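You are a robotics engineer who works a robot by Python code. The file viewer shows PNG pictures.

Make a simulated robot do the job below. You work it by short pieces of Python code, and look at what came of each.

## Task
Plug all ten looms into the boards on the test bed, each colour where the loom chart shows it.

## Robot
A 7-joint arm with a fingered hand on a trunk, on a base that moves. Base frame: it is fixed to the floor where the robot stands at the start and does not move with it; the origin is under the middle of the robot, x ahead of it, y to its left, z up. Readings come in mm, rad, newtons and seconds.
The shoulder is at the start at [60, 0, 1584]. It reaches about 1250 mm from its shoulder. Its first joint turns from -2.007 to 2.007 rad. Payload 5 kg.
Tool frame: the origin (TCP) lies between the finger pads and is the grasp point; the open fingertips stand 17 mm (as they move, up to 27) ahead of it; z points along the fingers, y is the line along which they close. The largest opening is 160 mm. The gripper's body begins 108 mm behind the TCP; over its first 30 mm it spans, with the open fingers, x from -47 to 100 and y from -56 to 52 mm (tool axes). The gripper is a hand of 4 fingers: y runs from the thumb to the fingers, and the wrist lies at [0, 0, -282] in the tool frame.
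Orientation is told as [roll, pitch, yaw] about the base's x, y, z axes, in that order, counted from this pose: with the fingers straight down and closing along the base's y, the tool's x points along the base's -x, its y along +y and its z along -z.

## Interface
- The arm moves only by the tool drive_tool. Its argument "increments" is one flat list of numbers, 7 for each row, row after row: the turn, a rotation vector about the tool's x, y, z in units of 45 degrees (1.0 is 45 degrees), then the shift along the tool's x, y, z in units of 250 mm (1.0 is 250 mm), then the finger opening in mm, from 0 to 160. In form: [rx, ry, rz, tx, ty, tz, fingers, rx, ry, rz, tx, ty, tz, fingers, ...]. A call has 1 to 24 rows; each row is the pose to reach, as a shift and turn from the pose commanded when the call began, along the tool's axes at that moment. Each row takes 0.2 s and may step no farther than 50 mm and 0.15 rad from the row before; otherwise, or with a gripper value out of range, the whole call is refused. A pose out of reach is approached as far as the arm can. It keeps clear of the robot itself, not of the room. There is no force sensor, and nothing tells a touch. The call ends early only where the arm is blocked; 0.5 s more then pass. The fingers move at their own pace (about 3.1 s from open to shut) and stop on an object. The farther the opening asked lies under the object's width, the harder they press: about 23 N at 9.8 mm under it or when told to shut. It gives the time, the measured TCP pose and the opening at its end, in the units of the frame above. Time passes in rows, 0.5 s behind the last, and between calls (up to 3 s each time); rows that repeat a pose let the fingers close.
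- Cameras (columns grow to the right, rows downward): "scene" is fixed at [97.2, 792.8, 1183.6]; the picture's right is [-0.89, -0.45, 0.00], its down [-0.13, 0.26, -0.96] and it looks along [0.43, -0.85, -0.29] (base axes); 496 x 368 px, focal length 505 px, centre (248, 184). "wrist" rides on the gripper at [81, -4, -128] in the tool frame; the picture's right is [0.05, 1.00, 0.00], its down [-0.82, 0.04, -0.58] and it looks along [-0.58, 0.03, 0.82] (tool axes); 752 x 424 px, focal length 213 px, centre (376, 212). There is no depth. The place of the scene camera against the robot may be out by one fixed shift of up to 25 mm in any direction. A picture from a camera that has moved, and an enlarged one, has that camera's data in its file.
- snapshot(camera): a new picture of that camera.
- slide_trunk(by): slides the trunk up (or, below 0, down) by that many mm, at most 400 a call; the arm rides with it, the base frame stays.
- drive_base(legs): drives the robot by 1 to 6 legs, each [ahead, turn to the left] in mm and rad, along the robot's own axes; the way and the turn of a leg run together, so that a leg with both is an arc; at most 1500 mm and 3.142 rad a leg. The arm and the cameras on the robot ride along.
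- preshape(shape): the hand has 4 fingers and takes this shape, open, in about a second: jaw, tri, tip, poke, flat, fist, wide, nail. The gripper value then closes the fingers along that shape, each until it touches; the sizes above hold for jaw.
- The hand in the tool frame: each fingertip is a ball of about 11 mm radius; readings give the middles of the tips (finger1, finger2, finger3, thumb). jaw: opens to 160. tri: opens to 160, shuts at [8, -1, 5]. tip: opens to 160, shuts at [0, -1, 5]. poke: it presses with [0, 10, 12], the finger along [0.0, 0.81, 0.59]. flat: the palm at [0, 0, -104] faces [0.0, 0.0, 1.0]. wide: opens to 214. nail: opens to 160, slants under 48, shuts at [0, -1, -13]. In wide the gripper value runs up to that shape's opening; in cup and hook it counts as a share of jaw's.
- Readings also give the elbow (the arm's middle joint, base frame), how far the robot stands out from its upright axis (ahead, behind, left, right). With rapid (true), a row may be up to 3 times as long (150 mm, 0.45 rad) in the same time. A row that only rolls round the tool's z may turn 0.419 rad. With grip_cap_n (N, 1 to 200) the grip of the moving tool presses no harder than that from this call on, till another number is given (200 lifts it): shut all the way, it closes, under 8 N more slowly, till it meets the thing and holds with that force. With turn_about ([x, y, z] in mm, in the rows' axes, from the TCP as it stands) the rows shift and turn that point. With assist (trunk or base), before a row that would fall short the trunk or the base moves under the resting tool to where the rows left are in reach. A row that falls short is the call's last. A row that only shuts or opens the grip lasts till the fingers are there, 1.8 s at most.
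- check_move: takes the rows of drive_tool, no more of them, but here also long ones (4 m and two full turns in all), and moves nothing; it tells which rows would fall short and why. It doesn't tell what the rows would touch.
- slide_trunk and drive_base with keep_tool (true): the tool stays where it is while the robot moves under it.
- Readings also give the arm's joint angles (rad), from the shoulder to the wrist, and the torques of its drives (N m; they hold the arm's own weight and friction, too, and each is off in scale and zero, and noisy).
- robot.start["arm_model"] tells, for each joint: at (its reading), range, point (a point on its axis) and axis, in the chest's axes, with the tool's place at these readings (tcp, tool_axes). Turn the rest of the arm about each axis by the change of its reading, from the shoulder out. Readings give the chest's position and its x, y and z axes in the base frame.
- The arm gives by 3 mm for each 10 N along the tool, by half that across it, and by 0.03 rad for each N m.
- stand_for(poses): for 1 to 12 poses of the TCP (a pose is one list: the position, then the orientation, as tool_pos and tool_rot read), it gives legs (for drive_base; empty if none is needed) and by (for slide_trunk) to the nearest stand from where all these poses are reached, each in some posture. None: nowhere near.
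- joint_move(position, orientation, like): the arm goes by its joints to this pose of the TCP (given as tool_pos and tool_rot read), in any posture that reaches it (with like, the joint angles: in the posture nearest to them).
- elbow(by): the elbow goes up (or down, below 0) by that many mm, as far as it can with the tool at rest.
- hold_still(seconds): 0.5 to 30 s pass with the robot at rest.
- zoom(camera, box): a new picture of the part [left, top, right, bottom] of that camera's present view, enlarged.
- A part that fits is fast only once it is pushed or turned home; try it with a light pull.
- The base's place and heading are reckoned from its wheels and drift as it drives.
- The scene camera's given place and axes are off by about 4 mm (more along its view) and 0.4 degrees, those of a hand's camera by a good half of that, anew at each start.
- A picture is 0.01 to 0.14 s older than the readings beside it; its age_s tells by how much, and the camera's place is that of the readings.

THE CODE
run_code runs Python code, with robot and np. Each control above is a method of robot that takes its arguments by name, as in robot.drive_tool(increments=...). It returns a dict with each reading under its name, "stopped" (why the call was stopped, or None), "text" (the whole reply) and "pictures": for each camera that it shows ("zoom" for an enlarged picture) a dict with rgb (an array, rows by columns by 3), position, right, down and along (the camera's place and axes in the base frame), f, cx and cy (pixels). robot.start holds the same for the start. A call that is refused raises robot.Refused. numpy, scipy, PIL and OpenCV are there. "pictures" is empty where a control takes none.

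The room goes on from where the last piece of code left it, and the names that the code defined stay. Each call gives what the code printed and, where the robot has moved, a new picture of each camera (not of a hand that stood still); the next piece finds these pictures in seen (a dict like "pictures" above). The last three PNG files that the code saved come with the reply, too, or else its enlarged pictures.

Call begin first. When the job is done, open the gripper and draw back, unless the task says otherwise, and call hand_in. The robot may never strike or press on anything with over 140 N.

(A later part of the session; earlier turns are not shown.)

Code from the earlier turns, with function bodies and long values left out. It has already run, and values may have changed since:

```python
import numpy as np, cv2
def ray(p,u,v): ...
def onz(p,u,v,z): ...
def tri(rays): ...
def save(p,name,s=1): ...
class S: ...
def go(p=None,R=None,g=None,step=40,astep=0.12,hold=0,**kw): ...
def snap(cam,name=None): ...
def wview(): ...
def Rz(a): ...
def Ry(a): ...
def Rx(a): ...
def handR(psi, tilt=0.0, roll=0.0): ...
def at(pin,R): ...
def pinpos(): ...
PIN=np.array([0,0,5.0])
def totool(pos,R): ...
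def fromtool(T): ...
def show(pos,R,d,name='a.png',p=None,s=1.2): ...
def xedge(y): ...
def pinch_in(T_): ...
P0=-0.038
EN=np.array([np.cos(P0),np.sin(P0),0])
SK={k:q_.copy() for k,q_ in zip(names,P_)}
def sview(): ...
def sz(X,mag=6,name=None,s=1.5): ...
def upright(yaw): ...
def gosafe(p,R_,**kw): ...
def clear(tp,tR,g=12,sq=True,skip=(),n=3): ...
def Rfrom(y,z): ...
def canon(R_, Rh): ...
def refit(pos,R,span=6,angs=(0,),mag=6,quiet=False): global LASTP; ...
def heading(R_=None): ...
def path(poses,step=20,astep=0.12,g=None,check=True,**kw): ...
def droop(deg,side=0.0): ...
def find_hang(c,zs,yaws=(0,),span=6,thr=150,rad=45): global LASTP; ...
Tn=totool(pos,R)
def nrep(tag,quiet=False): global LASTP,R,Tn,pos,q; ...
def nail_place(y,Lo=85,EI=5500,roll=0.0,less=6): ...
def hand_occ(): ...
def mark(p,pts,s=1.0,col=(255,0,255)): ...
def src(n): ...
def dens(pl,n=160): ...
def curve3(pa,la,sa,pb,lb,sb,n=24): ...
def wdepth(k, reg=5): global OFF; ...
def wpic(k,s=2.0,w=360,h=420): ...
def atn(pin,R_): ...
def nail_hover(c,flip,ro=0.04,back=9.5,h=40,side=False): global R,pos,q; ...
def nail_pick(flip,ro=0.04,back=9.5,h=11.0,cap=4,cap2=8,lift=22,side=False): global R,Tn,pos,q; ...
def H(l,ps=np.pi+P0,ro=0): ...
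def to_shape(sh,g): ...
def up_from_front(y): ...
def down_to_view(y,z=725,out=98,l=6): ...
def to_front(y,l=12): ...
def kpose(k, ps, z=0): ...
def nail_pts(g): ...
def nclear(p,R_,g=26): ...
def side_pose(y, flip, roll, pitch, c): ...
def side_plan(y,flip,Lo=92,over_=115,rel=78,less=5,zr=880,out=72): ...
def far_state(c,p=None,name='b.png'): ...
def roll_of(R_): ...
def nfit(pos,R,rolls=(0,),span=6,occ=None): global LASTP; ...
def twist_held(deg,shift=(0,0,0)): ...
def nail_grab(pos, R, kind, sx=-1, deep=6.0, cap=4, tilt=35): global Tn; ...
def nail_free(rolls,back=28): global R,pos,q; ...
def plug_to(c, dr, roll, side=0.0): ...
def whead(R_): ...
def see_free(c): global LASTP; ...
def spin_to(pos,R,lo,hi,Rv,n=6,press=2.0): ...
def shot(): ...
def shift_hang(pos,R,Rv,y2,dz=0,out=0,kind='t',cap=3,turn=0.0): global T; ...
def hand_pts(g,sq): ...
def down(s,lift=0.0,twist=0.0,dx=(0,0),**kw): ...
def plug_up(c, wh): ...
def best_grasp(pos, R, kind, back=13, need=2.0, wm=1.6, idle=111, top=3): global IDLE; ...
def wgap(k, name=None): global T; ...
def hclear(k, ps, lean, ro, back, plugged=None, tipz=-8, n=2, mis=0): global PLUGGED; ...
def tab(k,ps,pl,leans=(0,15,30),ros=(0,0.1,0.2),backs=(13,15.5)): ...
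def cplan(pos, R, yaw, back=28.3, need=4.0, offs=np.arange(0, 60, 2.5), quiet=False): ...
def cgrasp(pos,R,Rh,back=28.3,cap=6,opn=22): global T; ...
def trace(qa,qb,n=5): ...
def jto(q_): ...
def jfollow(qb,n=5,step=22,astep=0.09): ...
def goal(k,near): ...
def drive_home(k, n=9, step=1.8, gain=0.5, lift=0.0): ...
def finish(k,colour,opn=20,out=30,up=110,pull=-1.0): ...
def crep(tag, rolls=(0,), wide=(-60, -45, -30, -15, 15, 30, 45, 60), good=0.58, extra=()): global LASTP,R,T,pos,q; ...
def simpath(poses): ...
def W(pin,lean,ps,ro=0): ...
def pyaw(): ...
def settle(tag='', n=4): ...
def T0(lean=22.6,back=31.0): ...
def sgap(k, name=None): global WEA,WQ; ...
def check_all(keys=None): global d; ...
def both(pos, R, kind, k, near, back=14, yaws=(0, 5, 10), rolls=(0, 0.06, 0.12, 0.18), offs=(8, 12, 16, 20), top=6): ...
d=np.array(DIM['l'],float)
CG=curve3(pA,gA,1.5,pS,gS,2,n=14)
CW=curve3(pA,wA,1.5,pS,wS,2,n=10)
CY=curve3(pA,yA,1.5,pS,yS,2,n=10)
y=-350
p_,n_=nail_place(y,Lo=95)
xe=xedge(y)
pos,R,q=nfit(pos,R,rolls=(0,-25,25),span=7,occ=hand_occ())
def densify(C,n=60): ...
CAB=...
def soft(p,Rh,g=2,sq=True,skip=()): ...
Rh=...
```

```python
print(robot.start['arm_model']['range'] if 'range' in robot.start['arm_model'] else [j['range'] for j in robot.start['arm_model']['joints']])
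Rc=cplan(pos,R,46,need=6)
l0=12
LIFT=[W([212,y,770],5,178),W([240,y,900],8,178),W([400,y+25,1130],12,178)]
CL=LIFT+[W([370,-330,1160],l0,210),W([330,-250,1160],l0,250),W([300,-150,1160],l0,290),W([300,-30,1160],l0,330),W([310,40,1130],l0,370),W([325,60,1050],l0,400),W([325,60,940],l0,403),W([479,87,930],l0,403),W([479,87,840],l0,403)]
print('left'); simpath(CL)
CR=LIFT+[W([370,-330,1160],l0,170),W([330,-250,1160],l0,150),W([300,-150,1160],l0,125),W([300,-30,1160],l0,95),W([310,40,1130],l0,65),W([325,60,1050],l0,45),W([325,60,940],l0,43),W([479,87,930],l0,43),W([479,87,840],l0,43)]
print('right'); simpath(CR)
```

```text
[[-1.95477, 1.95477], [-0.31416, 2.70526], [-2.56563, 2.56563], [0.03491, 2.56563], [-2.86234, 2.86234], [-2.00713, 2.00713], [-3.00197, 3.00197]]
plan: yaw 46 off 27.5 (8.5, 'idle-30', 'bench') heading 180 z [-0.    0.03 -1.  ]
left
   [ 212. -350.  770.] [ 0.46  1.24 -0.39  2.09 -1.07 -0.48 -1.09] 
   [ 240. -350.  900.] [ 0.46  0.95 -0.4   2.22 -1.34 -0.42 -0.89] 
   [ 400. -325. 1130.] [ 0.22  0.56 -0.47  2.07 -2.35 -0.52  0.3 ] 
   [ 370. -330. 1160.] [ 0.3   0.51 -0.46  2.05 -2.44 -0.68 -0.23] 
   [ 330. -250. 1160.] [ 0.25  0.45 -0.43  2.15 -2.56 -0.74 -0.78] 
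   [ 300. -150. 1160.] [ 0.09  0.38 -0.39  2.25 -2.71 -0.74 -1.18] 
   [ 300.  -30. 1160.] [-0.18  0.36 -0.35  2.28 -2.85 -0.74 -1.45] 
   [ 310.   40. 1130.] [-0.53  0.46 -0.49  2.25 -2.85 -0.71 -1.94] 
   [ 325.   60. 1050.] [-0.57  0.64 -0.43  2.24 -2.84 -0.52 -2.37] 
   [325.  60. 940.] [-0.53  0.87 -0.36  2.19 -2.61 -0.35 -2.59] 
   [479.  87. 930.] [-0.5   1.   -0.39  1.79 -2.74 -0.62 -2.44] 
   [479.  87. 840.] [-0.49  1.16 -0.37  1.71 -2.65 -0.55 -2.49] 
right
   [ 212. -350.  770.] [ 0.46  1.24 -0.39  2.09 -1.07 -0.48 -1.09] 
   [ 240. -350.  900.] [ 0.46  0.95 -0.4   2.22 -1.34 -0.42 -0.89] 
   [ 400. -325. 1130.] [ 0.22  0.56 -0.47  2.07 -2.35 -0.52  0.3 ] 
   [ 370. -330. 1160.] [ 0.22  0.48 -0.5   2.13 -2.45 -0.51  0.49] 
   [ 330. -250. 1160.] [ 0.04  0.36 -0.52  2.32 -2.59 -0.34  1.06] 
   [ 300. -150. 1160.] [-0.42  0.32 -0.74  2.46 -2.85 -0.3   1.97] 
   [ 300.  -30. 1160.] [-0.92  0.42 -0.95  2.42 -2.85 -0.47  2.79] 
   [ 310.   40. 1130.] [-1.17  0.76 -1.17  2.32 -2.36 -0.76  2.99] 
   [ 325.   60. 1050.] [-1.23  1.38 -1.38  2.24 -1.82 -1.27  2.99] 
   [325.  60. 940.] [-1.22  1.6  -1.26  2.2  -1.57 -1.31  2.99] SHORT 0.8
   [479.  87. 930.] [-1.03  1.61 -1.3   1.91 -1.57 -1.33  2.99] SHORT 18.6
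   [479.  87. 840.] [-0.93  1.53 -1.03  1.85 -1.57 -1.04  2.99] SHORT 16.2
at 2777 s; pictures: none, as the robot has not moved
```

```python
CAMT=np.array([81,-4,-128.])
def sight(p,Rh,X):
    c=p+Rh@CAMT; out=[]
    for kk,C in CAB.items():
        v=X-c; L=np.linalg.norm(v); v/=L; t=(C-c)@v; m=(t>10)&(t<L)
        if m.any(): out.append((int((np.linalg.norm(C[m]-c-t[m,None]*v,axis=1)*L/t[m]).min()),kk))
    return sorted(out)[:2]
for yw in (30,38,46,54,62,70):
    Rq=cplan(pos,R,yw,need=4,quiet=True)
    Tq=(Rq.T@(pos-at(pos-28.3*R[:,2],Rq)),Rq.T@R); Rh=max([upright(P0)@Tq[1].T,upright(P0+np.pi)@Tq[1].T],key=lambda R_:np.cos(heading(R_)-np.radians(45)))
    p=SK['J']-Rh@Tq[0]; n=Tq[1][:,2]
    print(yw,'lean %.0f'%np.degrees(np.arctan2(n[0],n[2])),'head %.0f'%np.degrees(heading(Rh)),clear(p,Rh,1,True,skip=('J',),n=2),soft(p,Rh),[sight(p+[0,0,h],Rh,SK['J']) for h in (10,25)])
```

```text
no grasp at yaw 30
Traceback (most recent call last):
  File "code482", line 10, in <module>
    Tq=(Rq.T@(pos-at(pos-28.3*R[:,2],Rq)),Rq.T@R); Rh=max([upright(P0)@Tq[1].T,upright(P0+np.pi)@Tq[1].T],key=lambda R_:np.cos(heading(R_)-np.radians(45)))
        ^^^^
AttributeError: 'NoneType' object has no attribute 'T'
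at 2777 s; pictures: none, as the robot has not moved
```

```python
for yw in (38,46,54,62,70,80,90):
    Rq=cplan(pos,R,yw,need=4,quiet=True)
    if Rq is None: continue
    Tq=(Rq.T@(pos-at(pos-28.3*R[:,2],Rq)),Rq.T@R); Rh=max([upright(P0)@Tq[1].T,upright(P0+np.pi)@Tq[1].T],key=lambda R_:np.cos(heading(R_)-np.radians(45)))
    p=SK['J']-Rh@Tq[0]; n=Tq[1][:,2]
    print(yw,'lean %.0f'%np.degrees(np.arctan2(n[0],n[2])),'head %.0f'%np.degrees(heading(Rh)),clear(p,Rh,1,True,skip=('J',),n=2),soft(p,Rh),[sight(p+[0,0,h],Rh,SK['J']) for h in (10,25)])
```

```text
38 lean 45 head 36 [(-6.8, 'idle+30', 'Eplug'), (1.3, 'idle+30', 'E')] [(-13, 'palm', 'yellow'), (-9, 'idle+30', 'purple'), (0, 'idle+30', 'grey')] [[(22, 'purple'), (41, 'orange')], [(19, 'purple'), (28, 'orange')]]
46 lean 25 head 44 [(1.7, 'idle+30', 'Eplug'), (5.7, 'idle+30', 'parts2')] [(-12, 'th', 'yellow'), (-8, 'th', 'white'), (-4, 'idle+30', 'purple')] [[(15, 'orange'), (22, 'purple')], [(17, 'orange'), (20, 'purple')]]
54 lean 20 head 52 [(7.6, 'idle+30', 'Eplug'), (8.1, 'idle+30', 'parts2')] [(-6, 'idle+30', 'purple'), (-5, 'cam', 'yellow'), (4, 'th', 'white')] [[(31, 'yellow'), (36, 'orange')], [(31, 'yellow'), (35, 'purple')]]
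62 lean 18 head 60 [(9.4, 'idle+30', 'parts2'), (12.7, 'idle+30', 'Dplug')] [(-11, 'idle+30', 'purple'), (-2, 'cam', 'yellow'), (7, 'f2', 'white')] [[(25, 'yellow'), (50, 'purple')], [(25, 'yellow'), (42, 'white')]]
70 lean 25 head 68 [(5.7, 'idle+30', 'parts2'), (10.7, 'idle+30', 'Dplug')] [(-11, 'cam', 'yellow'), (-5, 'idle+30', 'purple'), (-4, 'f2', 'white')] [[(18, 'yellow'), (64, 'purple')], [(18, 'yellow'), (60, 'purple')]]
80 lean 35 head 78 [(1.2, 'idle+30', 'parts2'), (8.3, 'idle+30', 'Cplug')] [(-8, 'palm', 'yellow'), (-7, 'f2', 'white'), (-5, 'idle+30', 'orange')] [[(10, 'yellow'), (76, 'white')], [(9, 'yellow'), (75, 'white')]]
90 lean 48 head 88 [(-3.7, 'idle+30', 'parts2'), (-2.1, 'idle+30', 'Cplug')] [(-16, 'palm', 'yellow'), (-13, 'palm', 'white'), (-12, 'idle+30', 'orange')] [[(1, 'yellow'), (73, 'white')], [(3, 'yellow'), (73, 'white')]]
at 2777 s; pictures: none, as the robot has not moved
```

```python
Rc=cplan(pos,R,56,need=4,offs=np.arange(0,60,1.0))
cgrasp(pos,R,Rc,back=28.3,cap=6); show(pos,R,d)
```

```text
plan: yaw 56 off 17.0 (5.0, 'idle-30', 'bench') heading 188 z [-0.19  0.08 -0.98]
plug [ 227.93 -351.2   689.92] nose [-0.46  0.02 -0.89] width [ 0.65  0.69 -0.32] q 0.84
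around [  0.18  -0.61 -29.01] 0.86
closed g 0.0 pin [ -2.83   0.01 -27.94] piv 73.5 wdir [-0.83  0.51  0.23] q 0.23 idle [102.3   1.8] [101.2   2.8]
at 2785 s; pictures: scene, wrist, a.png
```

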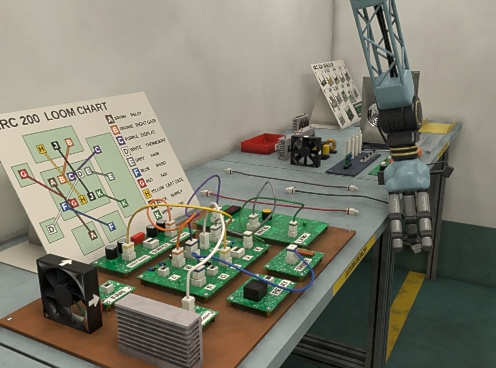

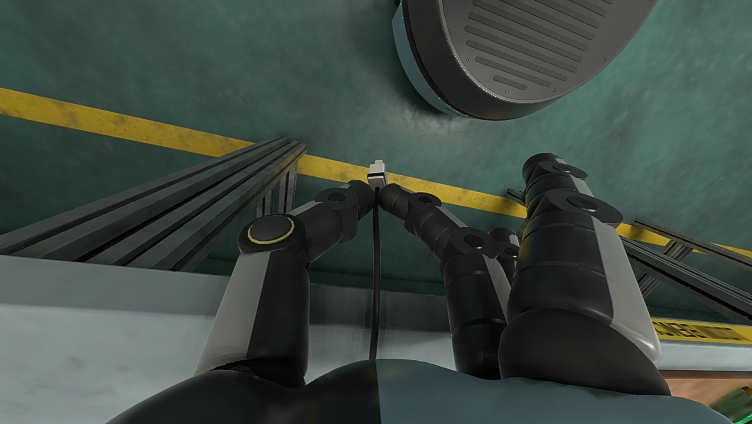

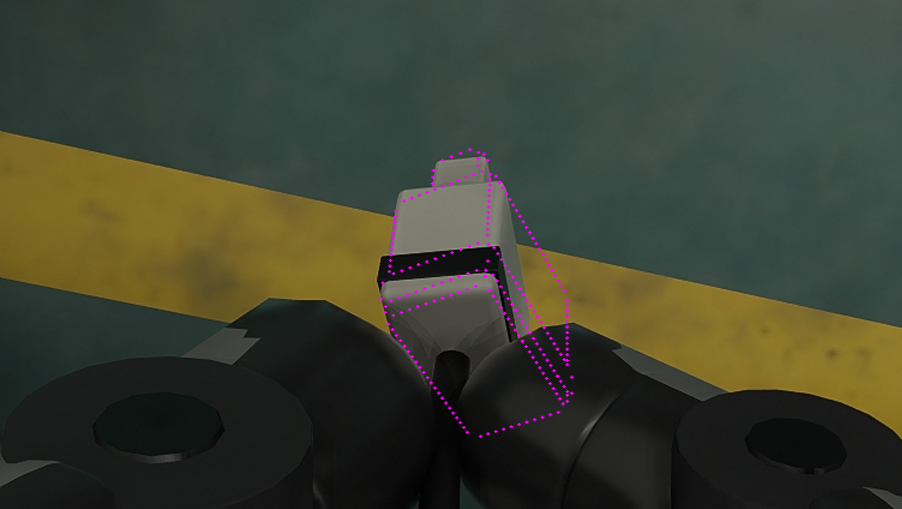

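```python
T=totool(*[x for x in (at(pinpos(),S.cR)+S.cR@PIN+29*R[:,2],R)])
crep('closed',rolls=(0,15,-15,25,-25)); show(pos,R,d)
go(hold=3,grip_cap_n=11,quiet=True); crep('cap11',rolls=(0,10,-10)); show(pos,R,d,'b.png')
```

```text
closed g 0.0 pin [ -0.05   1.87 -27.65] lean 13.6 side 4.2 yaw 76.4 q 0.89 idle 102.3 101.2
cap11 g 0.0 pin [ -0.22   2.11 -27.3 ] lean 13.4 side 4.4 yaw 78.0 q 0.86 idle 95.0 95.0
at 2786 s; pictures: scene, wrist, a.png, b.png
```

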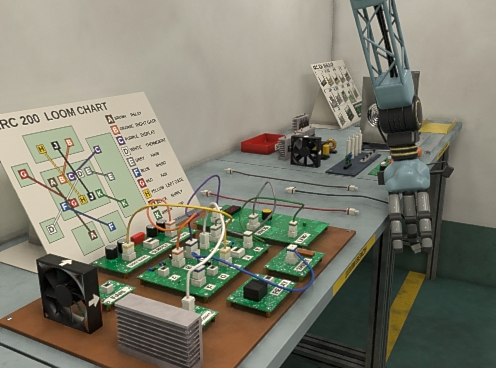

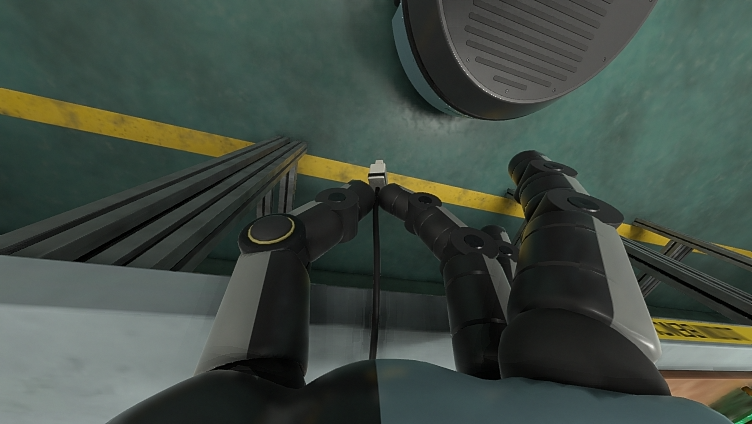

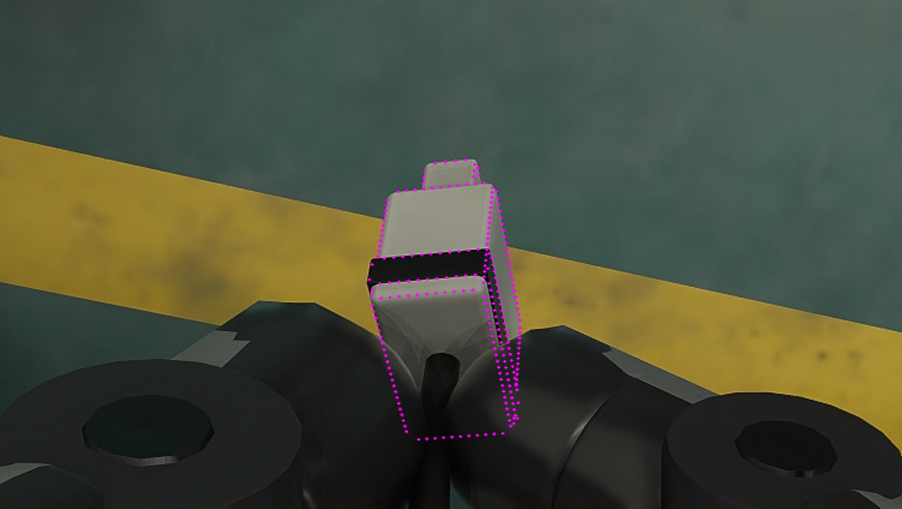

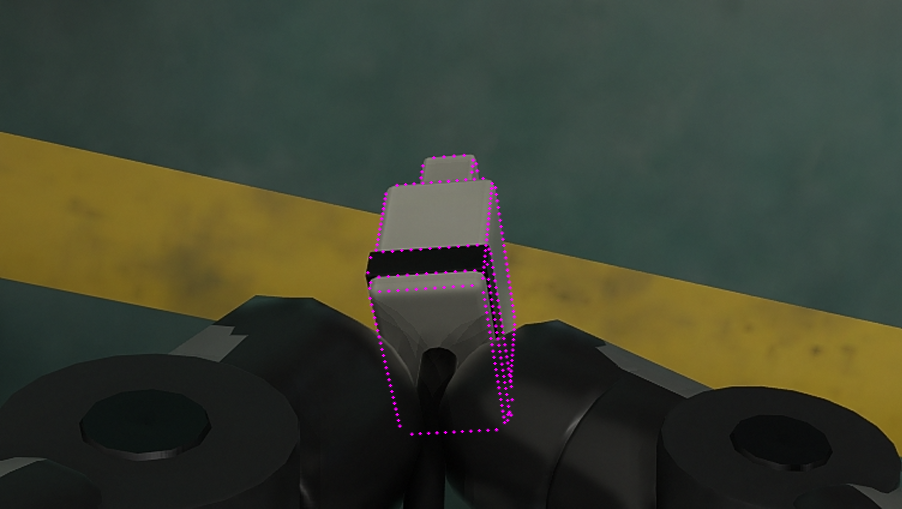

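```python
pz=sz([520,-345,785],3,'a.png',2)
for nm,uv in (('black far',(291,189)),('red far',(228,181)),('red near',(353,212)),('brown far',(262,165)),('brown near',(353,188))):
    print(nm,onz(sview(),*uv,786).round(0))
for ps in (78,258):
    Rh=max([upright(P0)@T[1].T,upright(P0+np.pi)@T[1].T],key=lambda R_:np.cos(heading(R_)-np.radians(ps))); p=SK['J']-Rh@T[0]
    print(ps,'head %.0f'%np.degrees(heading(Rh)),clear(p,Rh,1,True,skip=('J',),n=3),soft(p,Rh),[sight(p+[0,0,h],Rh,SK['J']) for h in (10,25)])
```

```text
black far [ 557. -361.  786.]
red far [ 741. -358.  786.]
red near [ 365. -257.  786.]
brown far [ 730. -555.  786.]
brown near [ 414. -436.  786.]
78 head 76 [(3.1, 'idle+30', 'parts2'), (4.2, 'idle-30', 'Eplug'), (9.6, 'idle+30', 'Dplug')] [(-5, 'idle+30', 'purple'), (-4, 'idle+30', 'orange'), (0, 'f2', 'white')] [[(17, 'yellow'), (41, 'white')], [(19, 'yellow'), (27, 'white')]]
258 head 256 [(-7.8, 'idle+30', 'SHUNTplug'), (2.8, 'idle+30', 'SHUNT'), (12.6, 'idle+30', 'shuntb')] [(16, 'th', 'white'), (25, 'f2', 'yellow'), (31, 'cam', 'grey')] [[(39, 'green'), (52, 'yellow')], [(40, 'green'), (52, 'yellow')]]
at 2786 s; pictures: a.png
```

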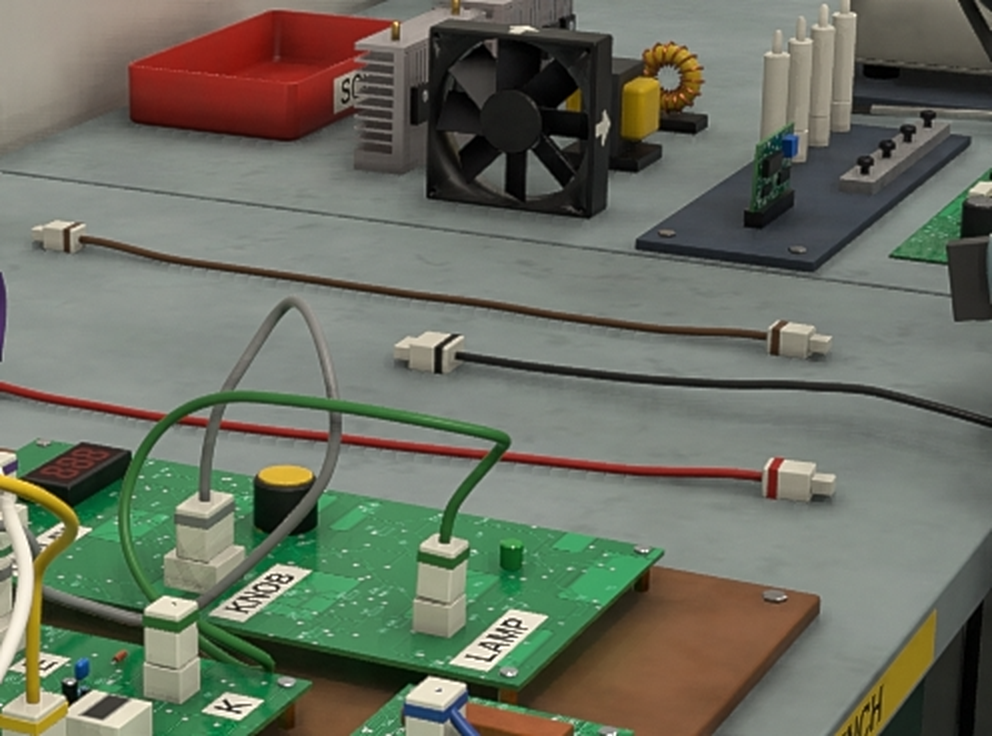

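```python
go(g=22,hold=4,quiet=True); go(S.cp+S.cR[:,0]*16-S.cR[:,2]*4,step=5,quiet=True,hold=2)
pos,R,q=nfit(pos,R,rolls=(0,-25,25),span=7,occ=hand_occ()); show(pos,R,d); print(R[:,1])
```

```text
plug [ 226.51 -351.88  689.7 ] nose [-0.46  0.02 -0.89] roll 44 q 0.84
[ 0.65  0.69 -0.32]
at 2789 s; pictures: scene, wrist, a.png
```

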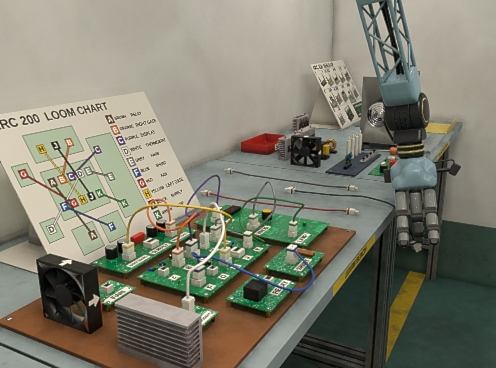

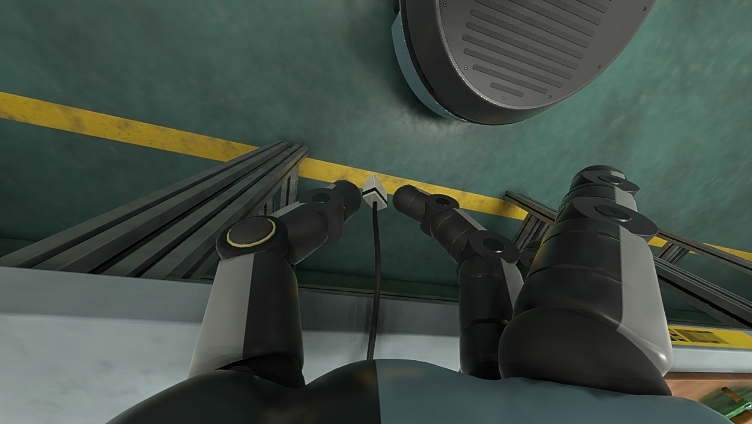

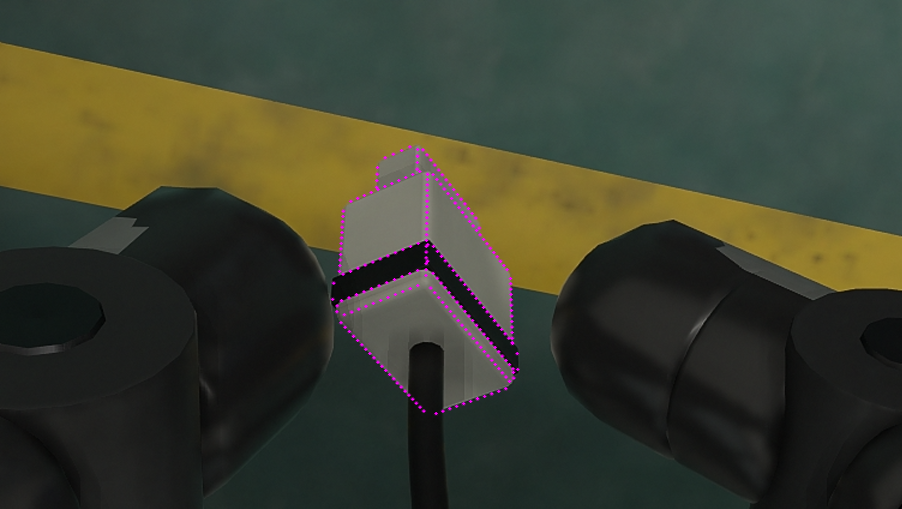

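```python
def cplan2(pos,R,yaw,ro=0.0,back=28.3,need=4.0,offs=np.arange(0,60,1.0)):
    n=R[:,2]; pin=pos-back*n; B=Rfrom(R[:,1],n)
    if B[:,0]@EN>0: B=B@Rz(np.pi)
    for off in offs:
        Rh=B@Rz(-np.radians(yaw))@Rx(-ro)@Ry(-np.radians(off)); tp=at(pin,Rh); c=min(clear(tp,Rh,22,False,n=1)+clear(tp,Rh,1,True,n=1))
        if c[0]>need:
            print('plan: yaw',yaw,'off',off,c,'heading %.0f'%np.degrees(heading(Rh)),'z',Rh[:,2]); return Rh
    print('no grasp at yaw',yaw)
def cgrasp2(pos,R,Rh,back=28.3,cap=6,opn=22):
    global T
    R=canon(R,Rh); pinof=lambda p_,R_:p_-back*R_[:,2]
    gosafe(at(pinof(pos,R)+Rh[:,0]*16-Rh[:,2]*4,Rh),Rh,g=opn,step=8,astep=0.08,hold=2,quiet=True)
    pos,R,q_=refit(pos,R,8); assert q_>0.5
    go(at(pinof(pos,R),Rh),Rh,step=3,quiet=True)
    for it in range(2):
        p2,R2,q_=refit(pos,R,4,quiet=True); e=pinof(p2,R2)-pinpos(); print('around',pinch_in(totool(p2,R2)),round(q_,2))
        if q_<0.55: break
        pos,R=p2,R2
        if np.linalg.norm(e)>0.3: go(at(pinof(pos,R),Rh),Rh,step=3,quiet=True)
        if np.linalg.norm(e)<1.2: break
    T=totool(pos,R); go(g=9,hold=3,quiet=True); go(g=0,hold=5,grip_cap_n=cap,quiet=True); crep('closed',rolls=(0,15,-15))
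Rc=cplan2(pos,R,54,0.08,back=29.8)
cgrasp2(pos,R,Rc,back=29.8,cap=6); show(pos,R,d)
```

```text
plan: yaw 54 off 18.0 (4.3, 'idle-30', 'bench') heading 184 z [-0.17  0.14 -0.98]
plug [ 227.13 -351.28  688.64] nose [-0.45  0.02 -0.89] width [ 0.65  0.69 -0.32] q 0.86
around [  0.85   0.83 -28.99] 0.84
around [ -0.2    0.08 -30.38] 0.85
closed g 0.1 pin [  0.55   0.48 -29.9 ] lean 15.9 side 0.3 yaw 63.6 q 0.92 idle 102.3 103.7
at 2796 s; pictures: scene, wrist, a.png
```

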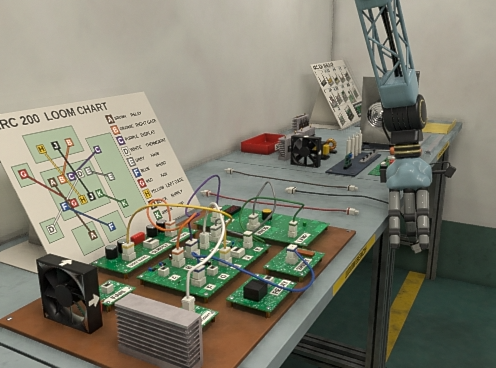

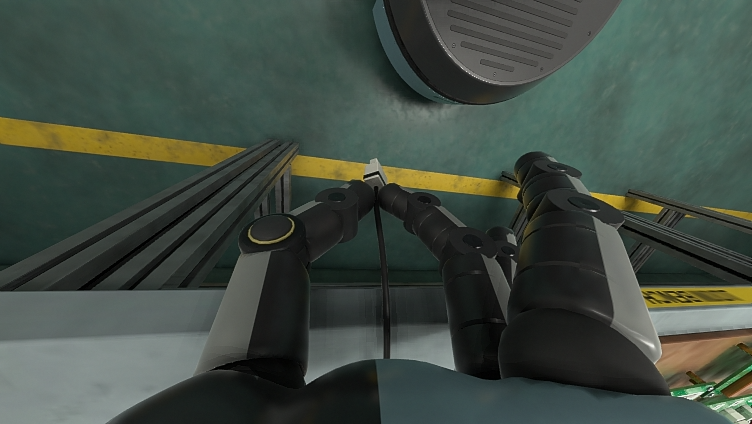

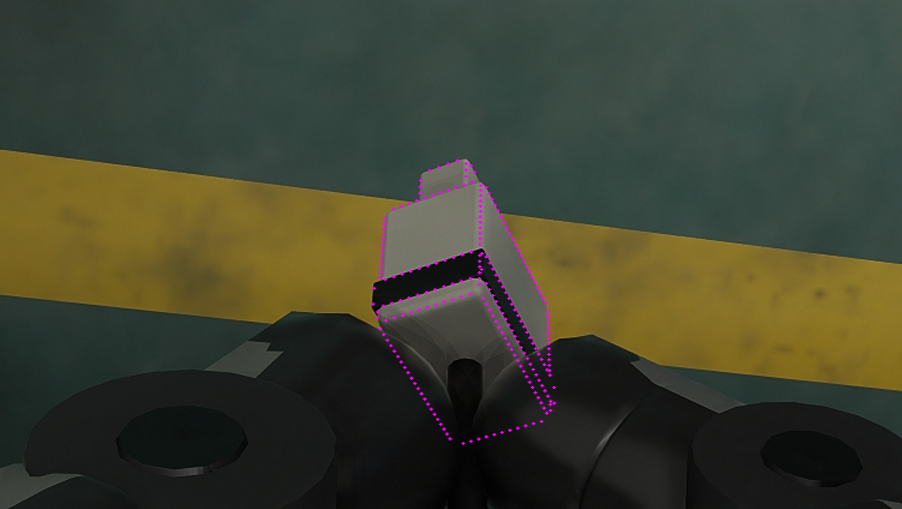

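```python
go(hold=3,grip_cap_n=11,quiet=True); crep('cap11',rolls=(0,10,-10))
L1=[W([216,y,770],5,183,0.1),W([240,y,900],8,183,0.05)]
path(L1,step=12,astep=0.05); crep('up1',rolls=(0,10,-10)); show(pos,R,d)
```

```text
cap11 g 0.1 pin [  0.54   0.49 -29.78] lean 15.7 side 1.2 yaw 67.0 q 0.91 idle 95.0 94.7
up1 g 0.1 pin [  0.61   0.33 -29.89] lean 16.4 side 1.2 yaw 66.6 q 0.83 idle 95.0 94.7
at 2801 s; pictures: scene, wrist, a.png
```

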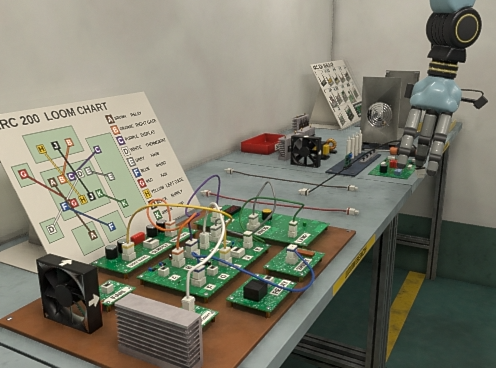

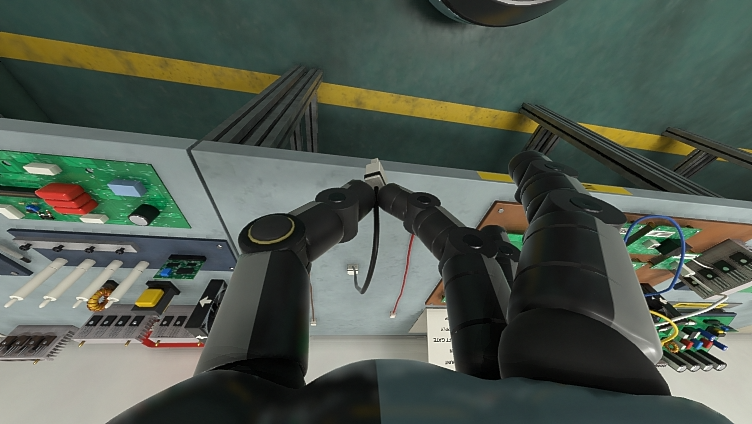

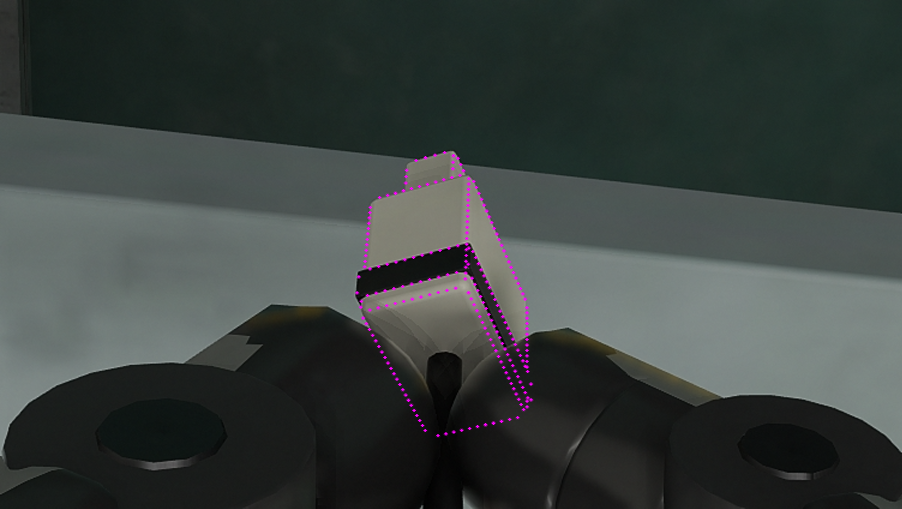

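```python
B1=[W([340,-335,1060],12,183),W([380,-320,1130],14,185),W([330,-220,1140],16,205),W([260,-60,1130],16,228),W([230,50,1080],16,244)]
simpath(B1+[W([225,60,890],16,244),W([350,80,885],16,244),W([479,87,880],16,244),W([479,87,842],16,244)])
path(B1[:2],step=14,astep=0.06); go(hold=3,quiet=True); crep('lifted',rolls=(0,10,-10))
```

```text
[ 340. -335. 1060.] [ 0.46  0.62 -0.27  2.17 -2.18 -0.36 -0.07] 
   [ 380. -320. 1130.] [ 0.4   0.51 -0.29  2.13 -2.39 -0.45  0.16] 
   [ 330. -220. 1140.] [ 0.36  0.38 -0.26  2.33 -2.27 -0.44 -0.27] 
   [ 260.  -60. 1130.] [ 0.07  0.29 -0.3   2.56 -2.12 -0.41 -0.59] SHORT 3.8
   [ 230.   50. 1080.] [-1.08  1.23 -1.4   2.56 -1.53 -1.45 -1.03] SHORT 15.9
   [225.  60. 890.] [-1.38  2.11 -1.12  2.54 -0.7  -1.98 -0.71] 
   [350.  80. 885.] [-1.22  2.01 -1.29  2.29 -0.83 -1.83 -0.62] 
   [479.  87. 880.] [-1.04  1.92 -1.37  1.98 -0.94 -1.68 -0.53] 
   [479.  87. 842.] [-1.05  1.98 -1.34  1.94 -0.87 -1.66 -0.51] 
lifted g 0.1 pin [  0.34   1.12 -28.91] lean 15.8 side 1.5 yaw 67.3 q 0.74 idle 95.0 94.7
at 2807 s; pictures: scene, wrist, 3798_zoom.png
```

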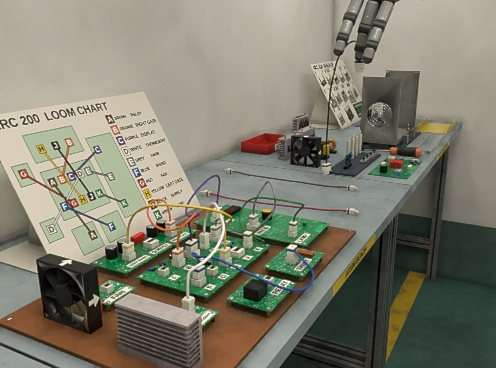

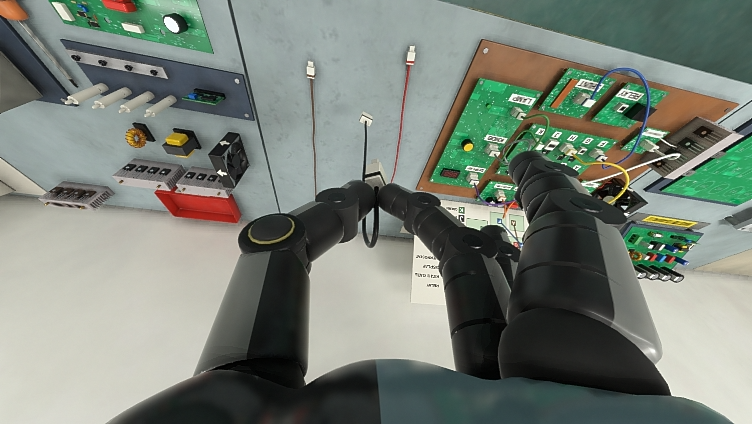

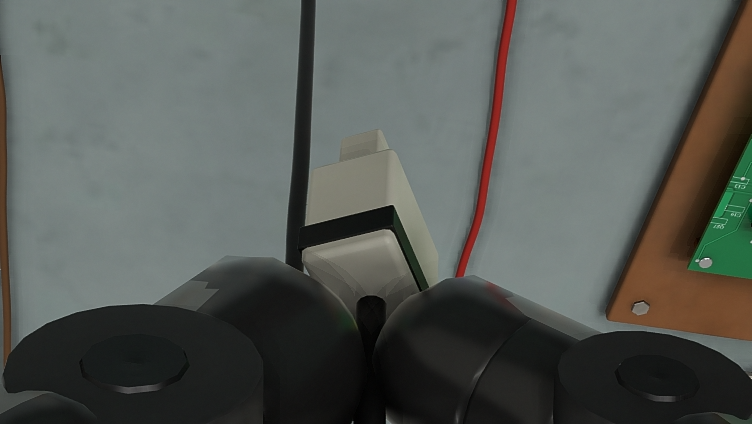

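```python
B2=[W([345,-220,1150],16,215),W([310,-80,1150],16,255),W([298,40,1140],16,285),W([295,100,1110],16,292)]
simpath(B2+[W([295,100,895],16,292),W([370,95,888],16,262),W([420,87,885],16,244),W([479,87,880],16,244),W([479,87,842],16,244)])
path(B2,step=14,astep=0.06); go(hold=5,quiet=True); crep('front',rolls=(0,10,-10)); print(S.r['joint angles'])
save(snap('scene')['rgb'],'a.png')
```

```text
[ 345. -220. 1150.] [ 0.13  0.43 -0.52  2.27 -2.22 -0.6  -0.45] 
   [ 310.  -80. 1150.] [-0.06  0.36 -0.47  2.37 -2.36 -0.64 -0.82] 
   [ 298.   40. 1140.] [-0.29  0.38 -0.41  2.37 -2.43 -0.66 -0.99] 
   [ 295.  100. 1110.] [-0.4   0.45 -0.38  2.37 -2.34 -0.62 -1.06] 
   [295. 100. 895.] [-0.35  0.96 -0.3   2.27 -1.58 -0.52 -1.8 ] 
   [370.  95. 888.] [-0.32  0.98 -0.3   2.19 -1.42 -0.52 -1.44] 
   [420.  87. 885.] [-0.31  0.99 -0.3   2.13 -1.34 -0.49 -1.19] 
   [479.  87. 880.] [-0.29  1.02 -0.3   1.98 -1.55 -0.49 -0.95] 
   [479.  87. 842.] [-0.29  1.1  -0.3   1.94 -1.47 -0.49 -1.03] 
front g 0.1 pin [  0.94  -0.12 -29.67] lean 12.6 side 1.8 yaw -67.7 q 0.95 idle 95.0 94.7
[-0.148, 0.421, -0.063, 2.368, -2.536, -0.529, -0.881]
at 2820 s; pictures: scene, wrist, a.png
```

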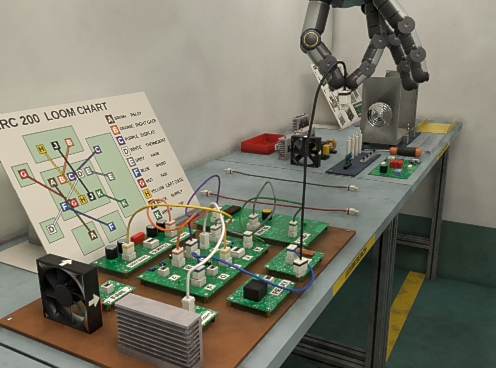

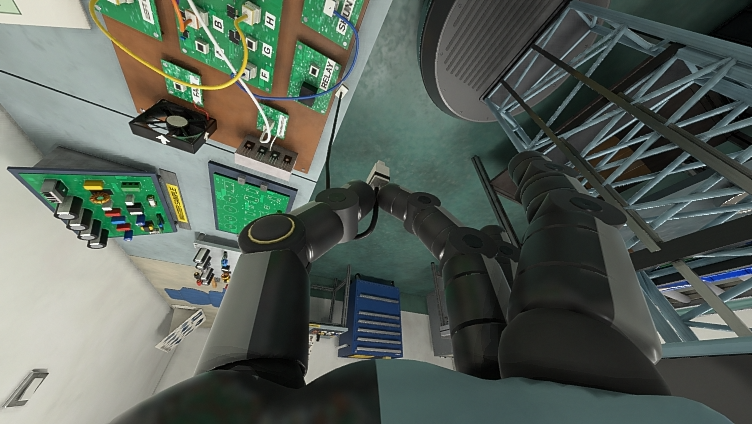

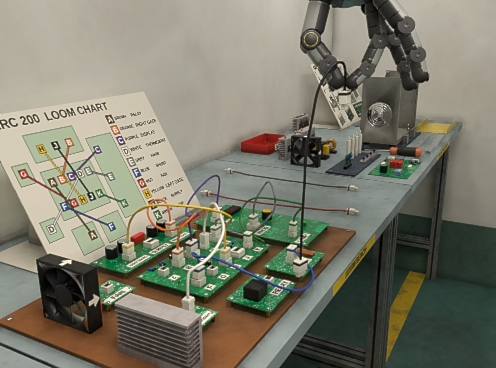

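```python
X,e_=tri([ray(wview(),342,91),ray(sview(),301,266)]); print(X,e_,xedge(X[1]))
def opts(k,heads):
    for ps in heads:
        Rh=max([upright(P0)@T[1].T,upright(P0+np.pi)@T[1].T],key=lambda R_:np.cos(heading(R_)-np.radians(ps))); p=SK[k]-Rh@T[0]
        print('head %.0f'%np.degrees(heading(Rh)),clear(p,Rh,1,True,skip=(k,),n=3),soft(p,Rh),[sight(p+[0,0,h],Rh,SK[k]) for h in (10,)])
opts('J',(290,110))
settle('rest'); show(pos,R,d)
```

```text
[334.38 156.04 840.07] [0.21229493578162695, 0.21229493578170225] 310.17329879215504
head -70 [(4.3, 'idle-30', 'SHUNTplug'), (13.2, 'idle+30', 'bar'), (17.6, 'thnail', 'Hplug')] [(-4, 'th', 'white'), (14, 'th', 'purple'), (19, 'th', 'orange')] [[(42, 'green'), (52, 'yellow')]]
head 110 [(-2.0, 'idle+30', 'Bplug'), (2.2, 'idle+30', 'Cplug'), (10.1, 'idle+30', 'B')] [(-11, 'idle+30', 'orange'), (-10, 'f2', 'white'), (-9, 'idle-30', 'purple')] [[(7, 'yellow'), (47, 'white')]]
rest g 0.1 pin [  0.96  -0.01 -29.56] lean 12.8 side 2.3 yaw -69.4 q 0.95 idle 95.0 94.7 | world 3.6
at 2828 s; pictures: scene, wrist, a.png
```

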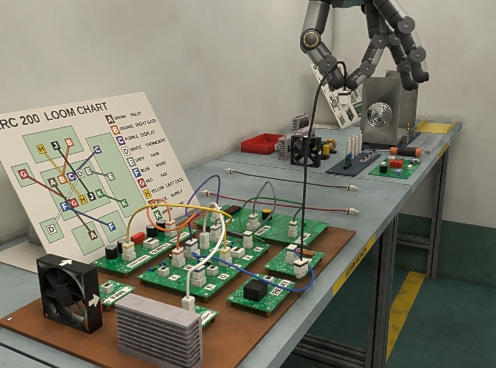

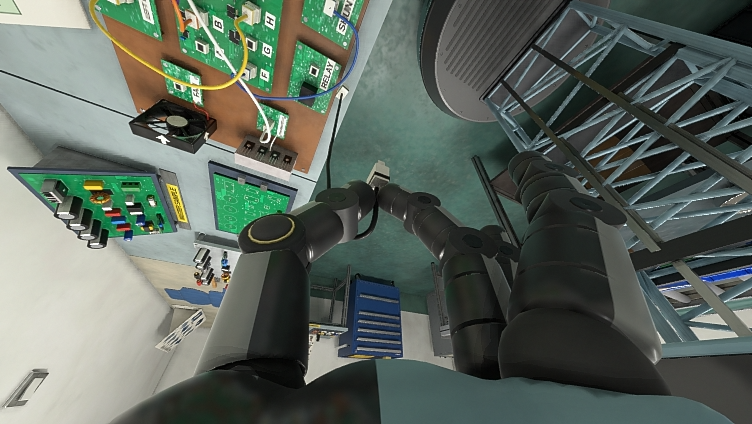

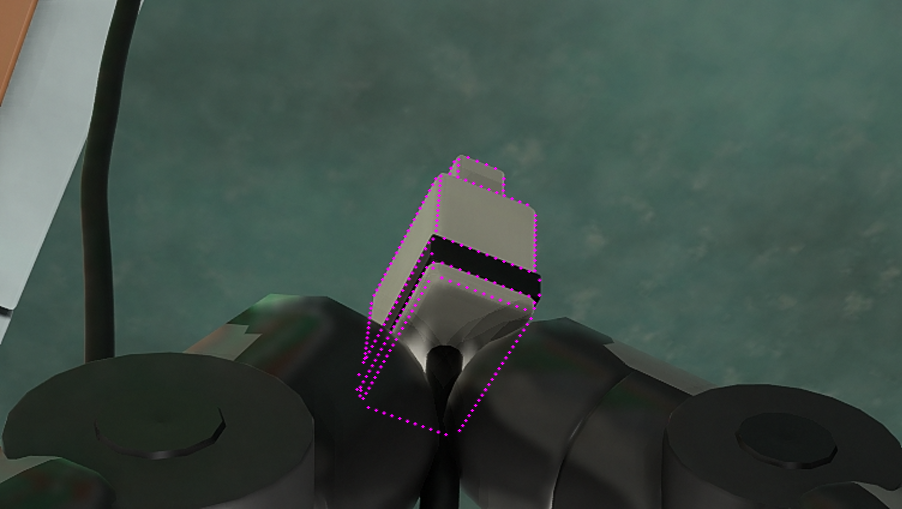

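```python
B3=[W([280,75,1110],12,332)]
simpath(B3+[W([280,75,895],12,332)])
path(B3,step=10,astep=0.05); go(hold=6,quiet=True); crep('front',rolls=(0,10,-10)); print(S.r['joint angles'])
save(snap('scene')['rgb'],'a.png')
```

```text
[ 280.   75. 1110.] [-0.19  0.42 -0.1   2.34 -2.85 -0.58 -1.25] 
   [280.  75. 895.] [-0.11  0.91  0.    2.26 -2.49 -0.19 -1.64] 
front g 0.1 pin [  0.6    0.38 -29.83] lean 16.3 side 1.3 yaw 65.9 q 0.98 idle 95.0 94.7
[-0.449, 0.445, -0.356, 2.342, -2.667, -0.616, -1.426]
at 2838 s; pictures: scene, wrist, a.png
```

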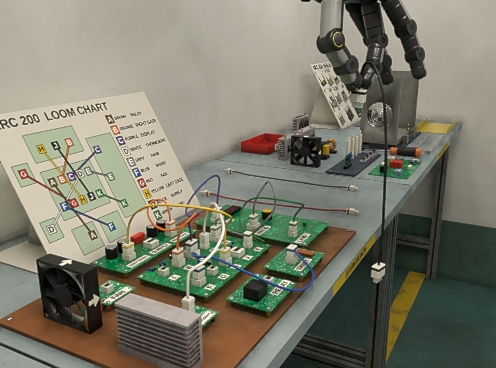

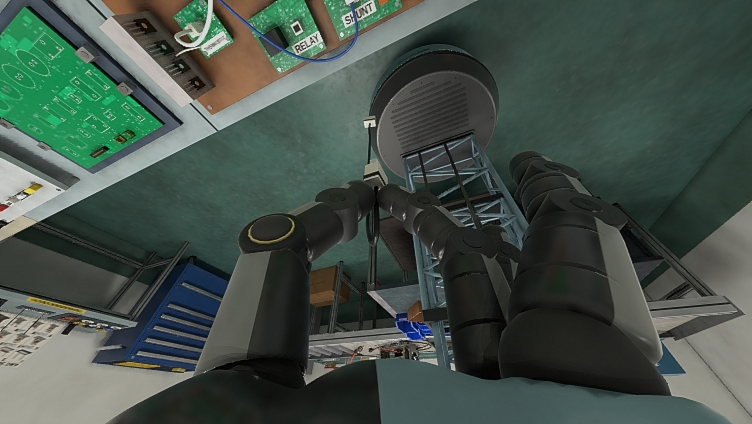

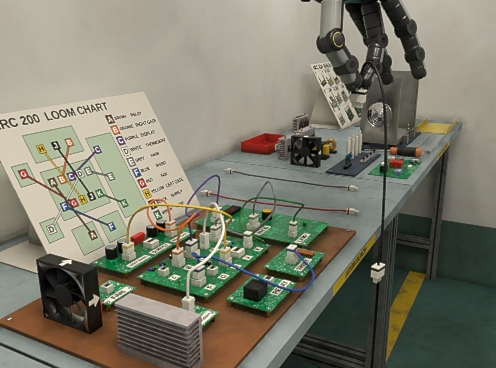

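```python
B4=[W([300,115,1000],14,325),W([310,115,895],14,320),W([360,110,892],15,295)]
B5=[W([400,98,892],16,265),W([430,88,890],16,244)]
simpath(B4+B5)
path(B4,step=12,astep=0.05); go(hold=2,quiet=True); crep('in',rolls=(0,10,-10)); print(S.r['joint angles'])
save(sz([370,110,830],2)['rgb'],'a.png')
```

```text
[ 300.  115. 1000.] [-0.44  0.72 -0.31  2.26 -2.31 -0.52 -1.58] 
   [310. 115. 895.] [-0.39  0.95 -0.26  2.18 -1.99 -0.45 -1.81] 
   [360. 110. 892.] [-0.34  0.97 -0.28  2.12 -1.86 -0.5  -1.54] 
   [400.  98. 892.] [-0.29  0.97 -0.28  2.12 -1.59 -0.5  -1.32] 
   [430.  88. 890.] [-0.28  0.98 -0.27  2.11 -1.39 -0.47 -1.14] 
in g 0.1 pin [  0.17   0.48 -29.72] lean 16.0 side -2.8 yaw 54.4 q 0.78 idle 95.0 94.7
[-0.159, 0.941, -0.051, 2.117, -2.079, -0.34, -1.395]
at 2850 s; pictures: scene, wrist, a.png
```

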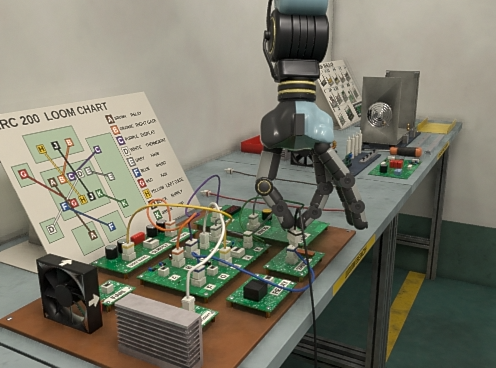

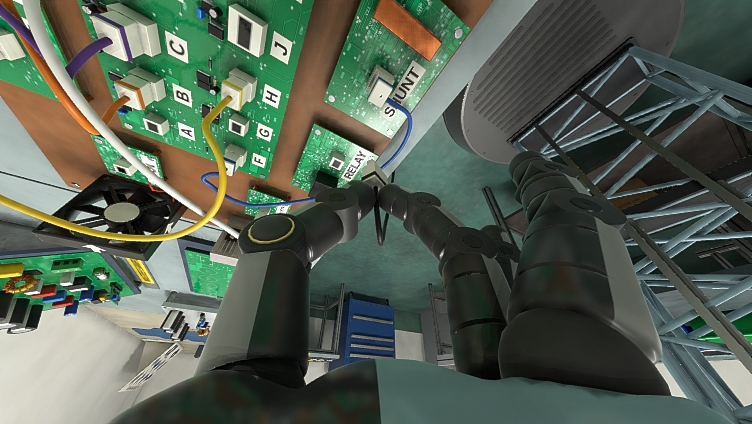

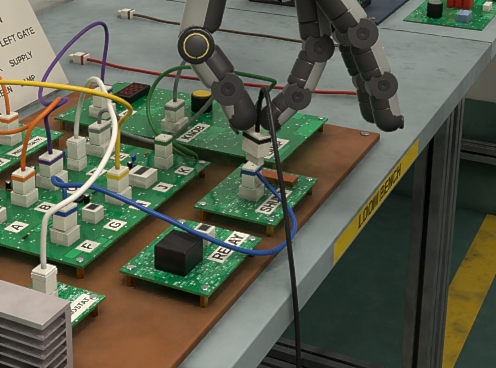

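```python
path(B5[:1],step=10,astep=0.05); go(hold=1,quiet=True); crep('265',rolls=(0,10,-10)); print(pyaw())
path([W([440,88,890],16,245)],step=10,astep=0.05); go(hold=1,quiet=True); crep('245',rolls=(0,10,-10)); print(pyaw(),S.r['joint angles'])
show(pos,R,d,'b.png'); save(sz([400,110,830],2)['rgb'],'a.png')
```

```text
265 g 0.1 pin [  0.01   1.12 -29.  ] lean 16.4 side -2.6 yaw 43.9 q 0.62 idle 95.0 94.7
43.25316070947454
245 g 0.1 pin [  0.36  -0.1  -30.94] lean 13.3 side -5.5 yaw 39.3 q 0.78 idle 95.0 94.7
27.617527217823437 [0.009, 0.956, 0.082, 2.08, -1.497, -0.188, -1.197]
at 2856 s; pictures: scene, wrist, b.png, a.png
```

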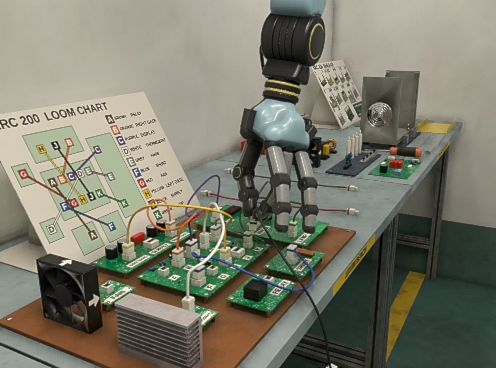

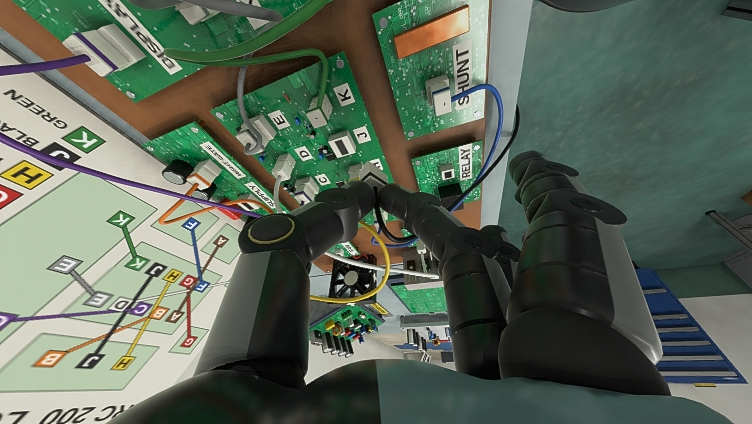

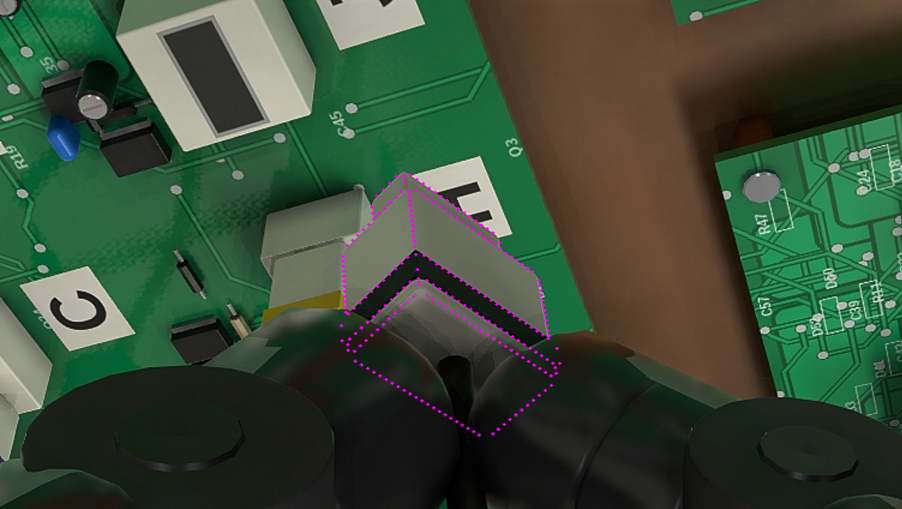

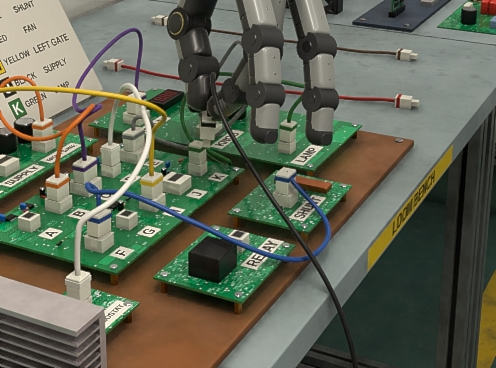

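```python
for i in range(3):
    a=pyaw()
    if abs(a)<3: break
    Rh=max([upright(P0)@T[1].T,upright(P0+np.pi)@T[1].T],key=lambda R_:np.cos(heading(R_)-heading()))
    gosafe(at([436,86,888],Rh),Rh,step=8,astep=0.04,hold=2,quiet=True); crep('turn',rolls=(0,8,-8)); print('heading %.0f'%np.degrees(heading()),'world %.1f'%pyaw())
opts('J',(215,)); print(S.r['joint angles'])
show(pos,R,d,'b.png'); save(sz([420,130,850],2.5)['rgb'],'a.png')
```

```text
turn g 0.1 pin [  0.69  -0.4  -31.89] lean 11.1 side -6.7 yaw 28.2 q 0.87 idle 95.0 94.7
heading 217 world 10.9
turn g 0.1 pin [  0.76  -0.44 -32.05] lean 11.0 side -6.6 yaw 27.9 q 0.84 idle 95.0 94.7
heading 206 world 0.3
head 206 [(12.9, 'th', 'Kplug'), (16.2, 'f2', 'Hplug'), (20.2, 'thnail', 'parts1')] [(-5, 'idle-30', 'white'), (-2, 'idle-30', 'yellow'), (27, 'th', 'green')] [[(45, 'green'), (47, 'yellow')]]
[0.044, 0.958, 0.155, 2.091, -1.208, -0.07, -0.803]
at 2862 s; pictures: scene, wrist, b.png, a.png
```

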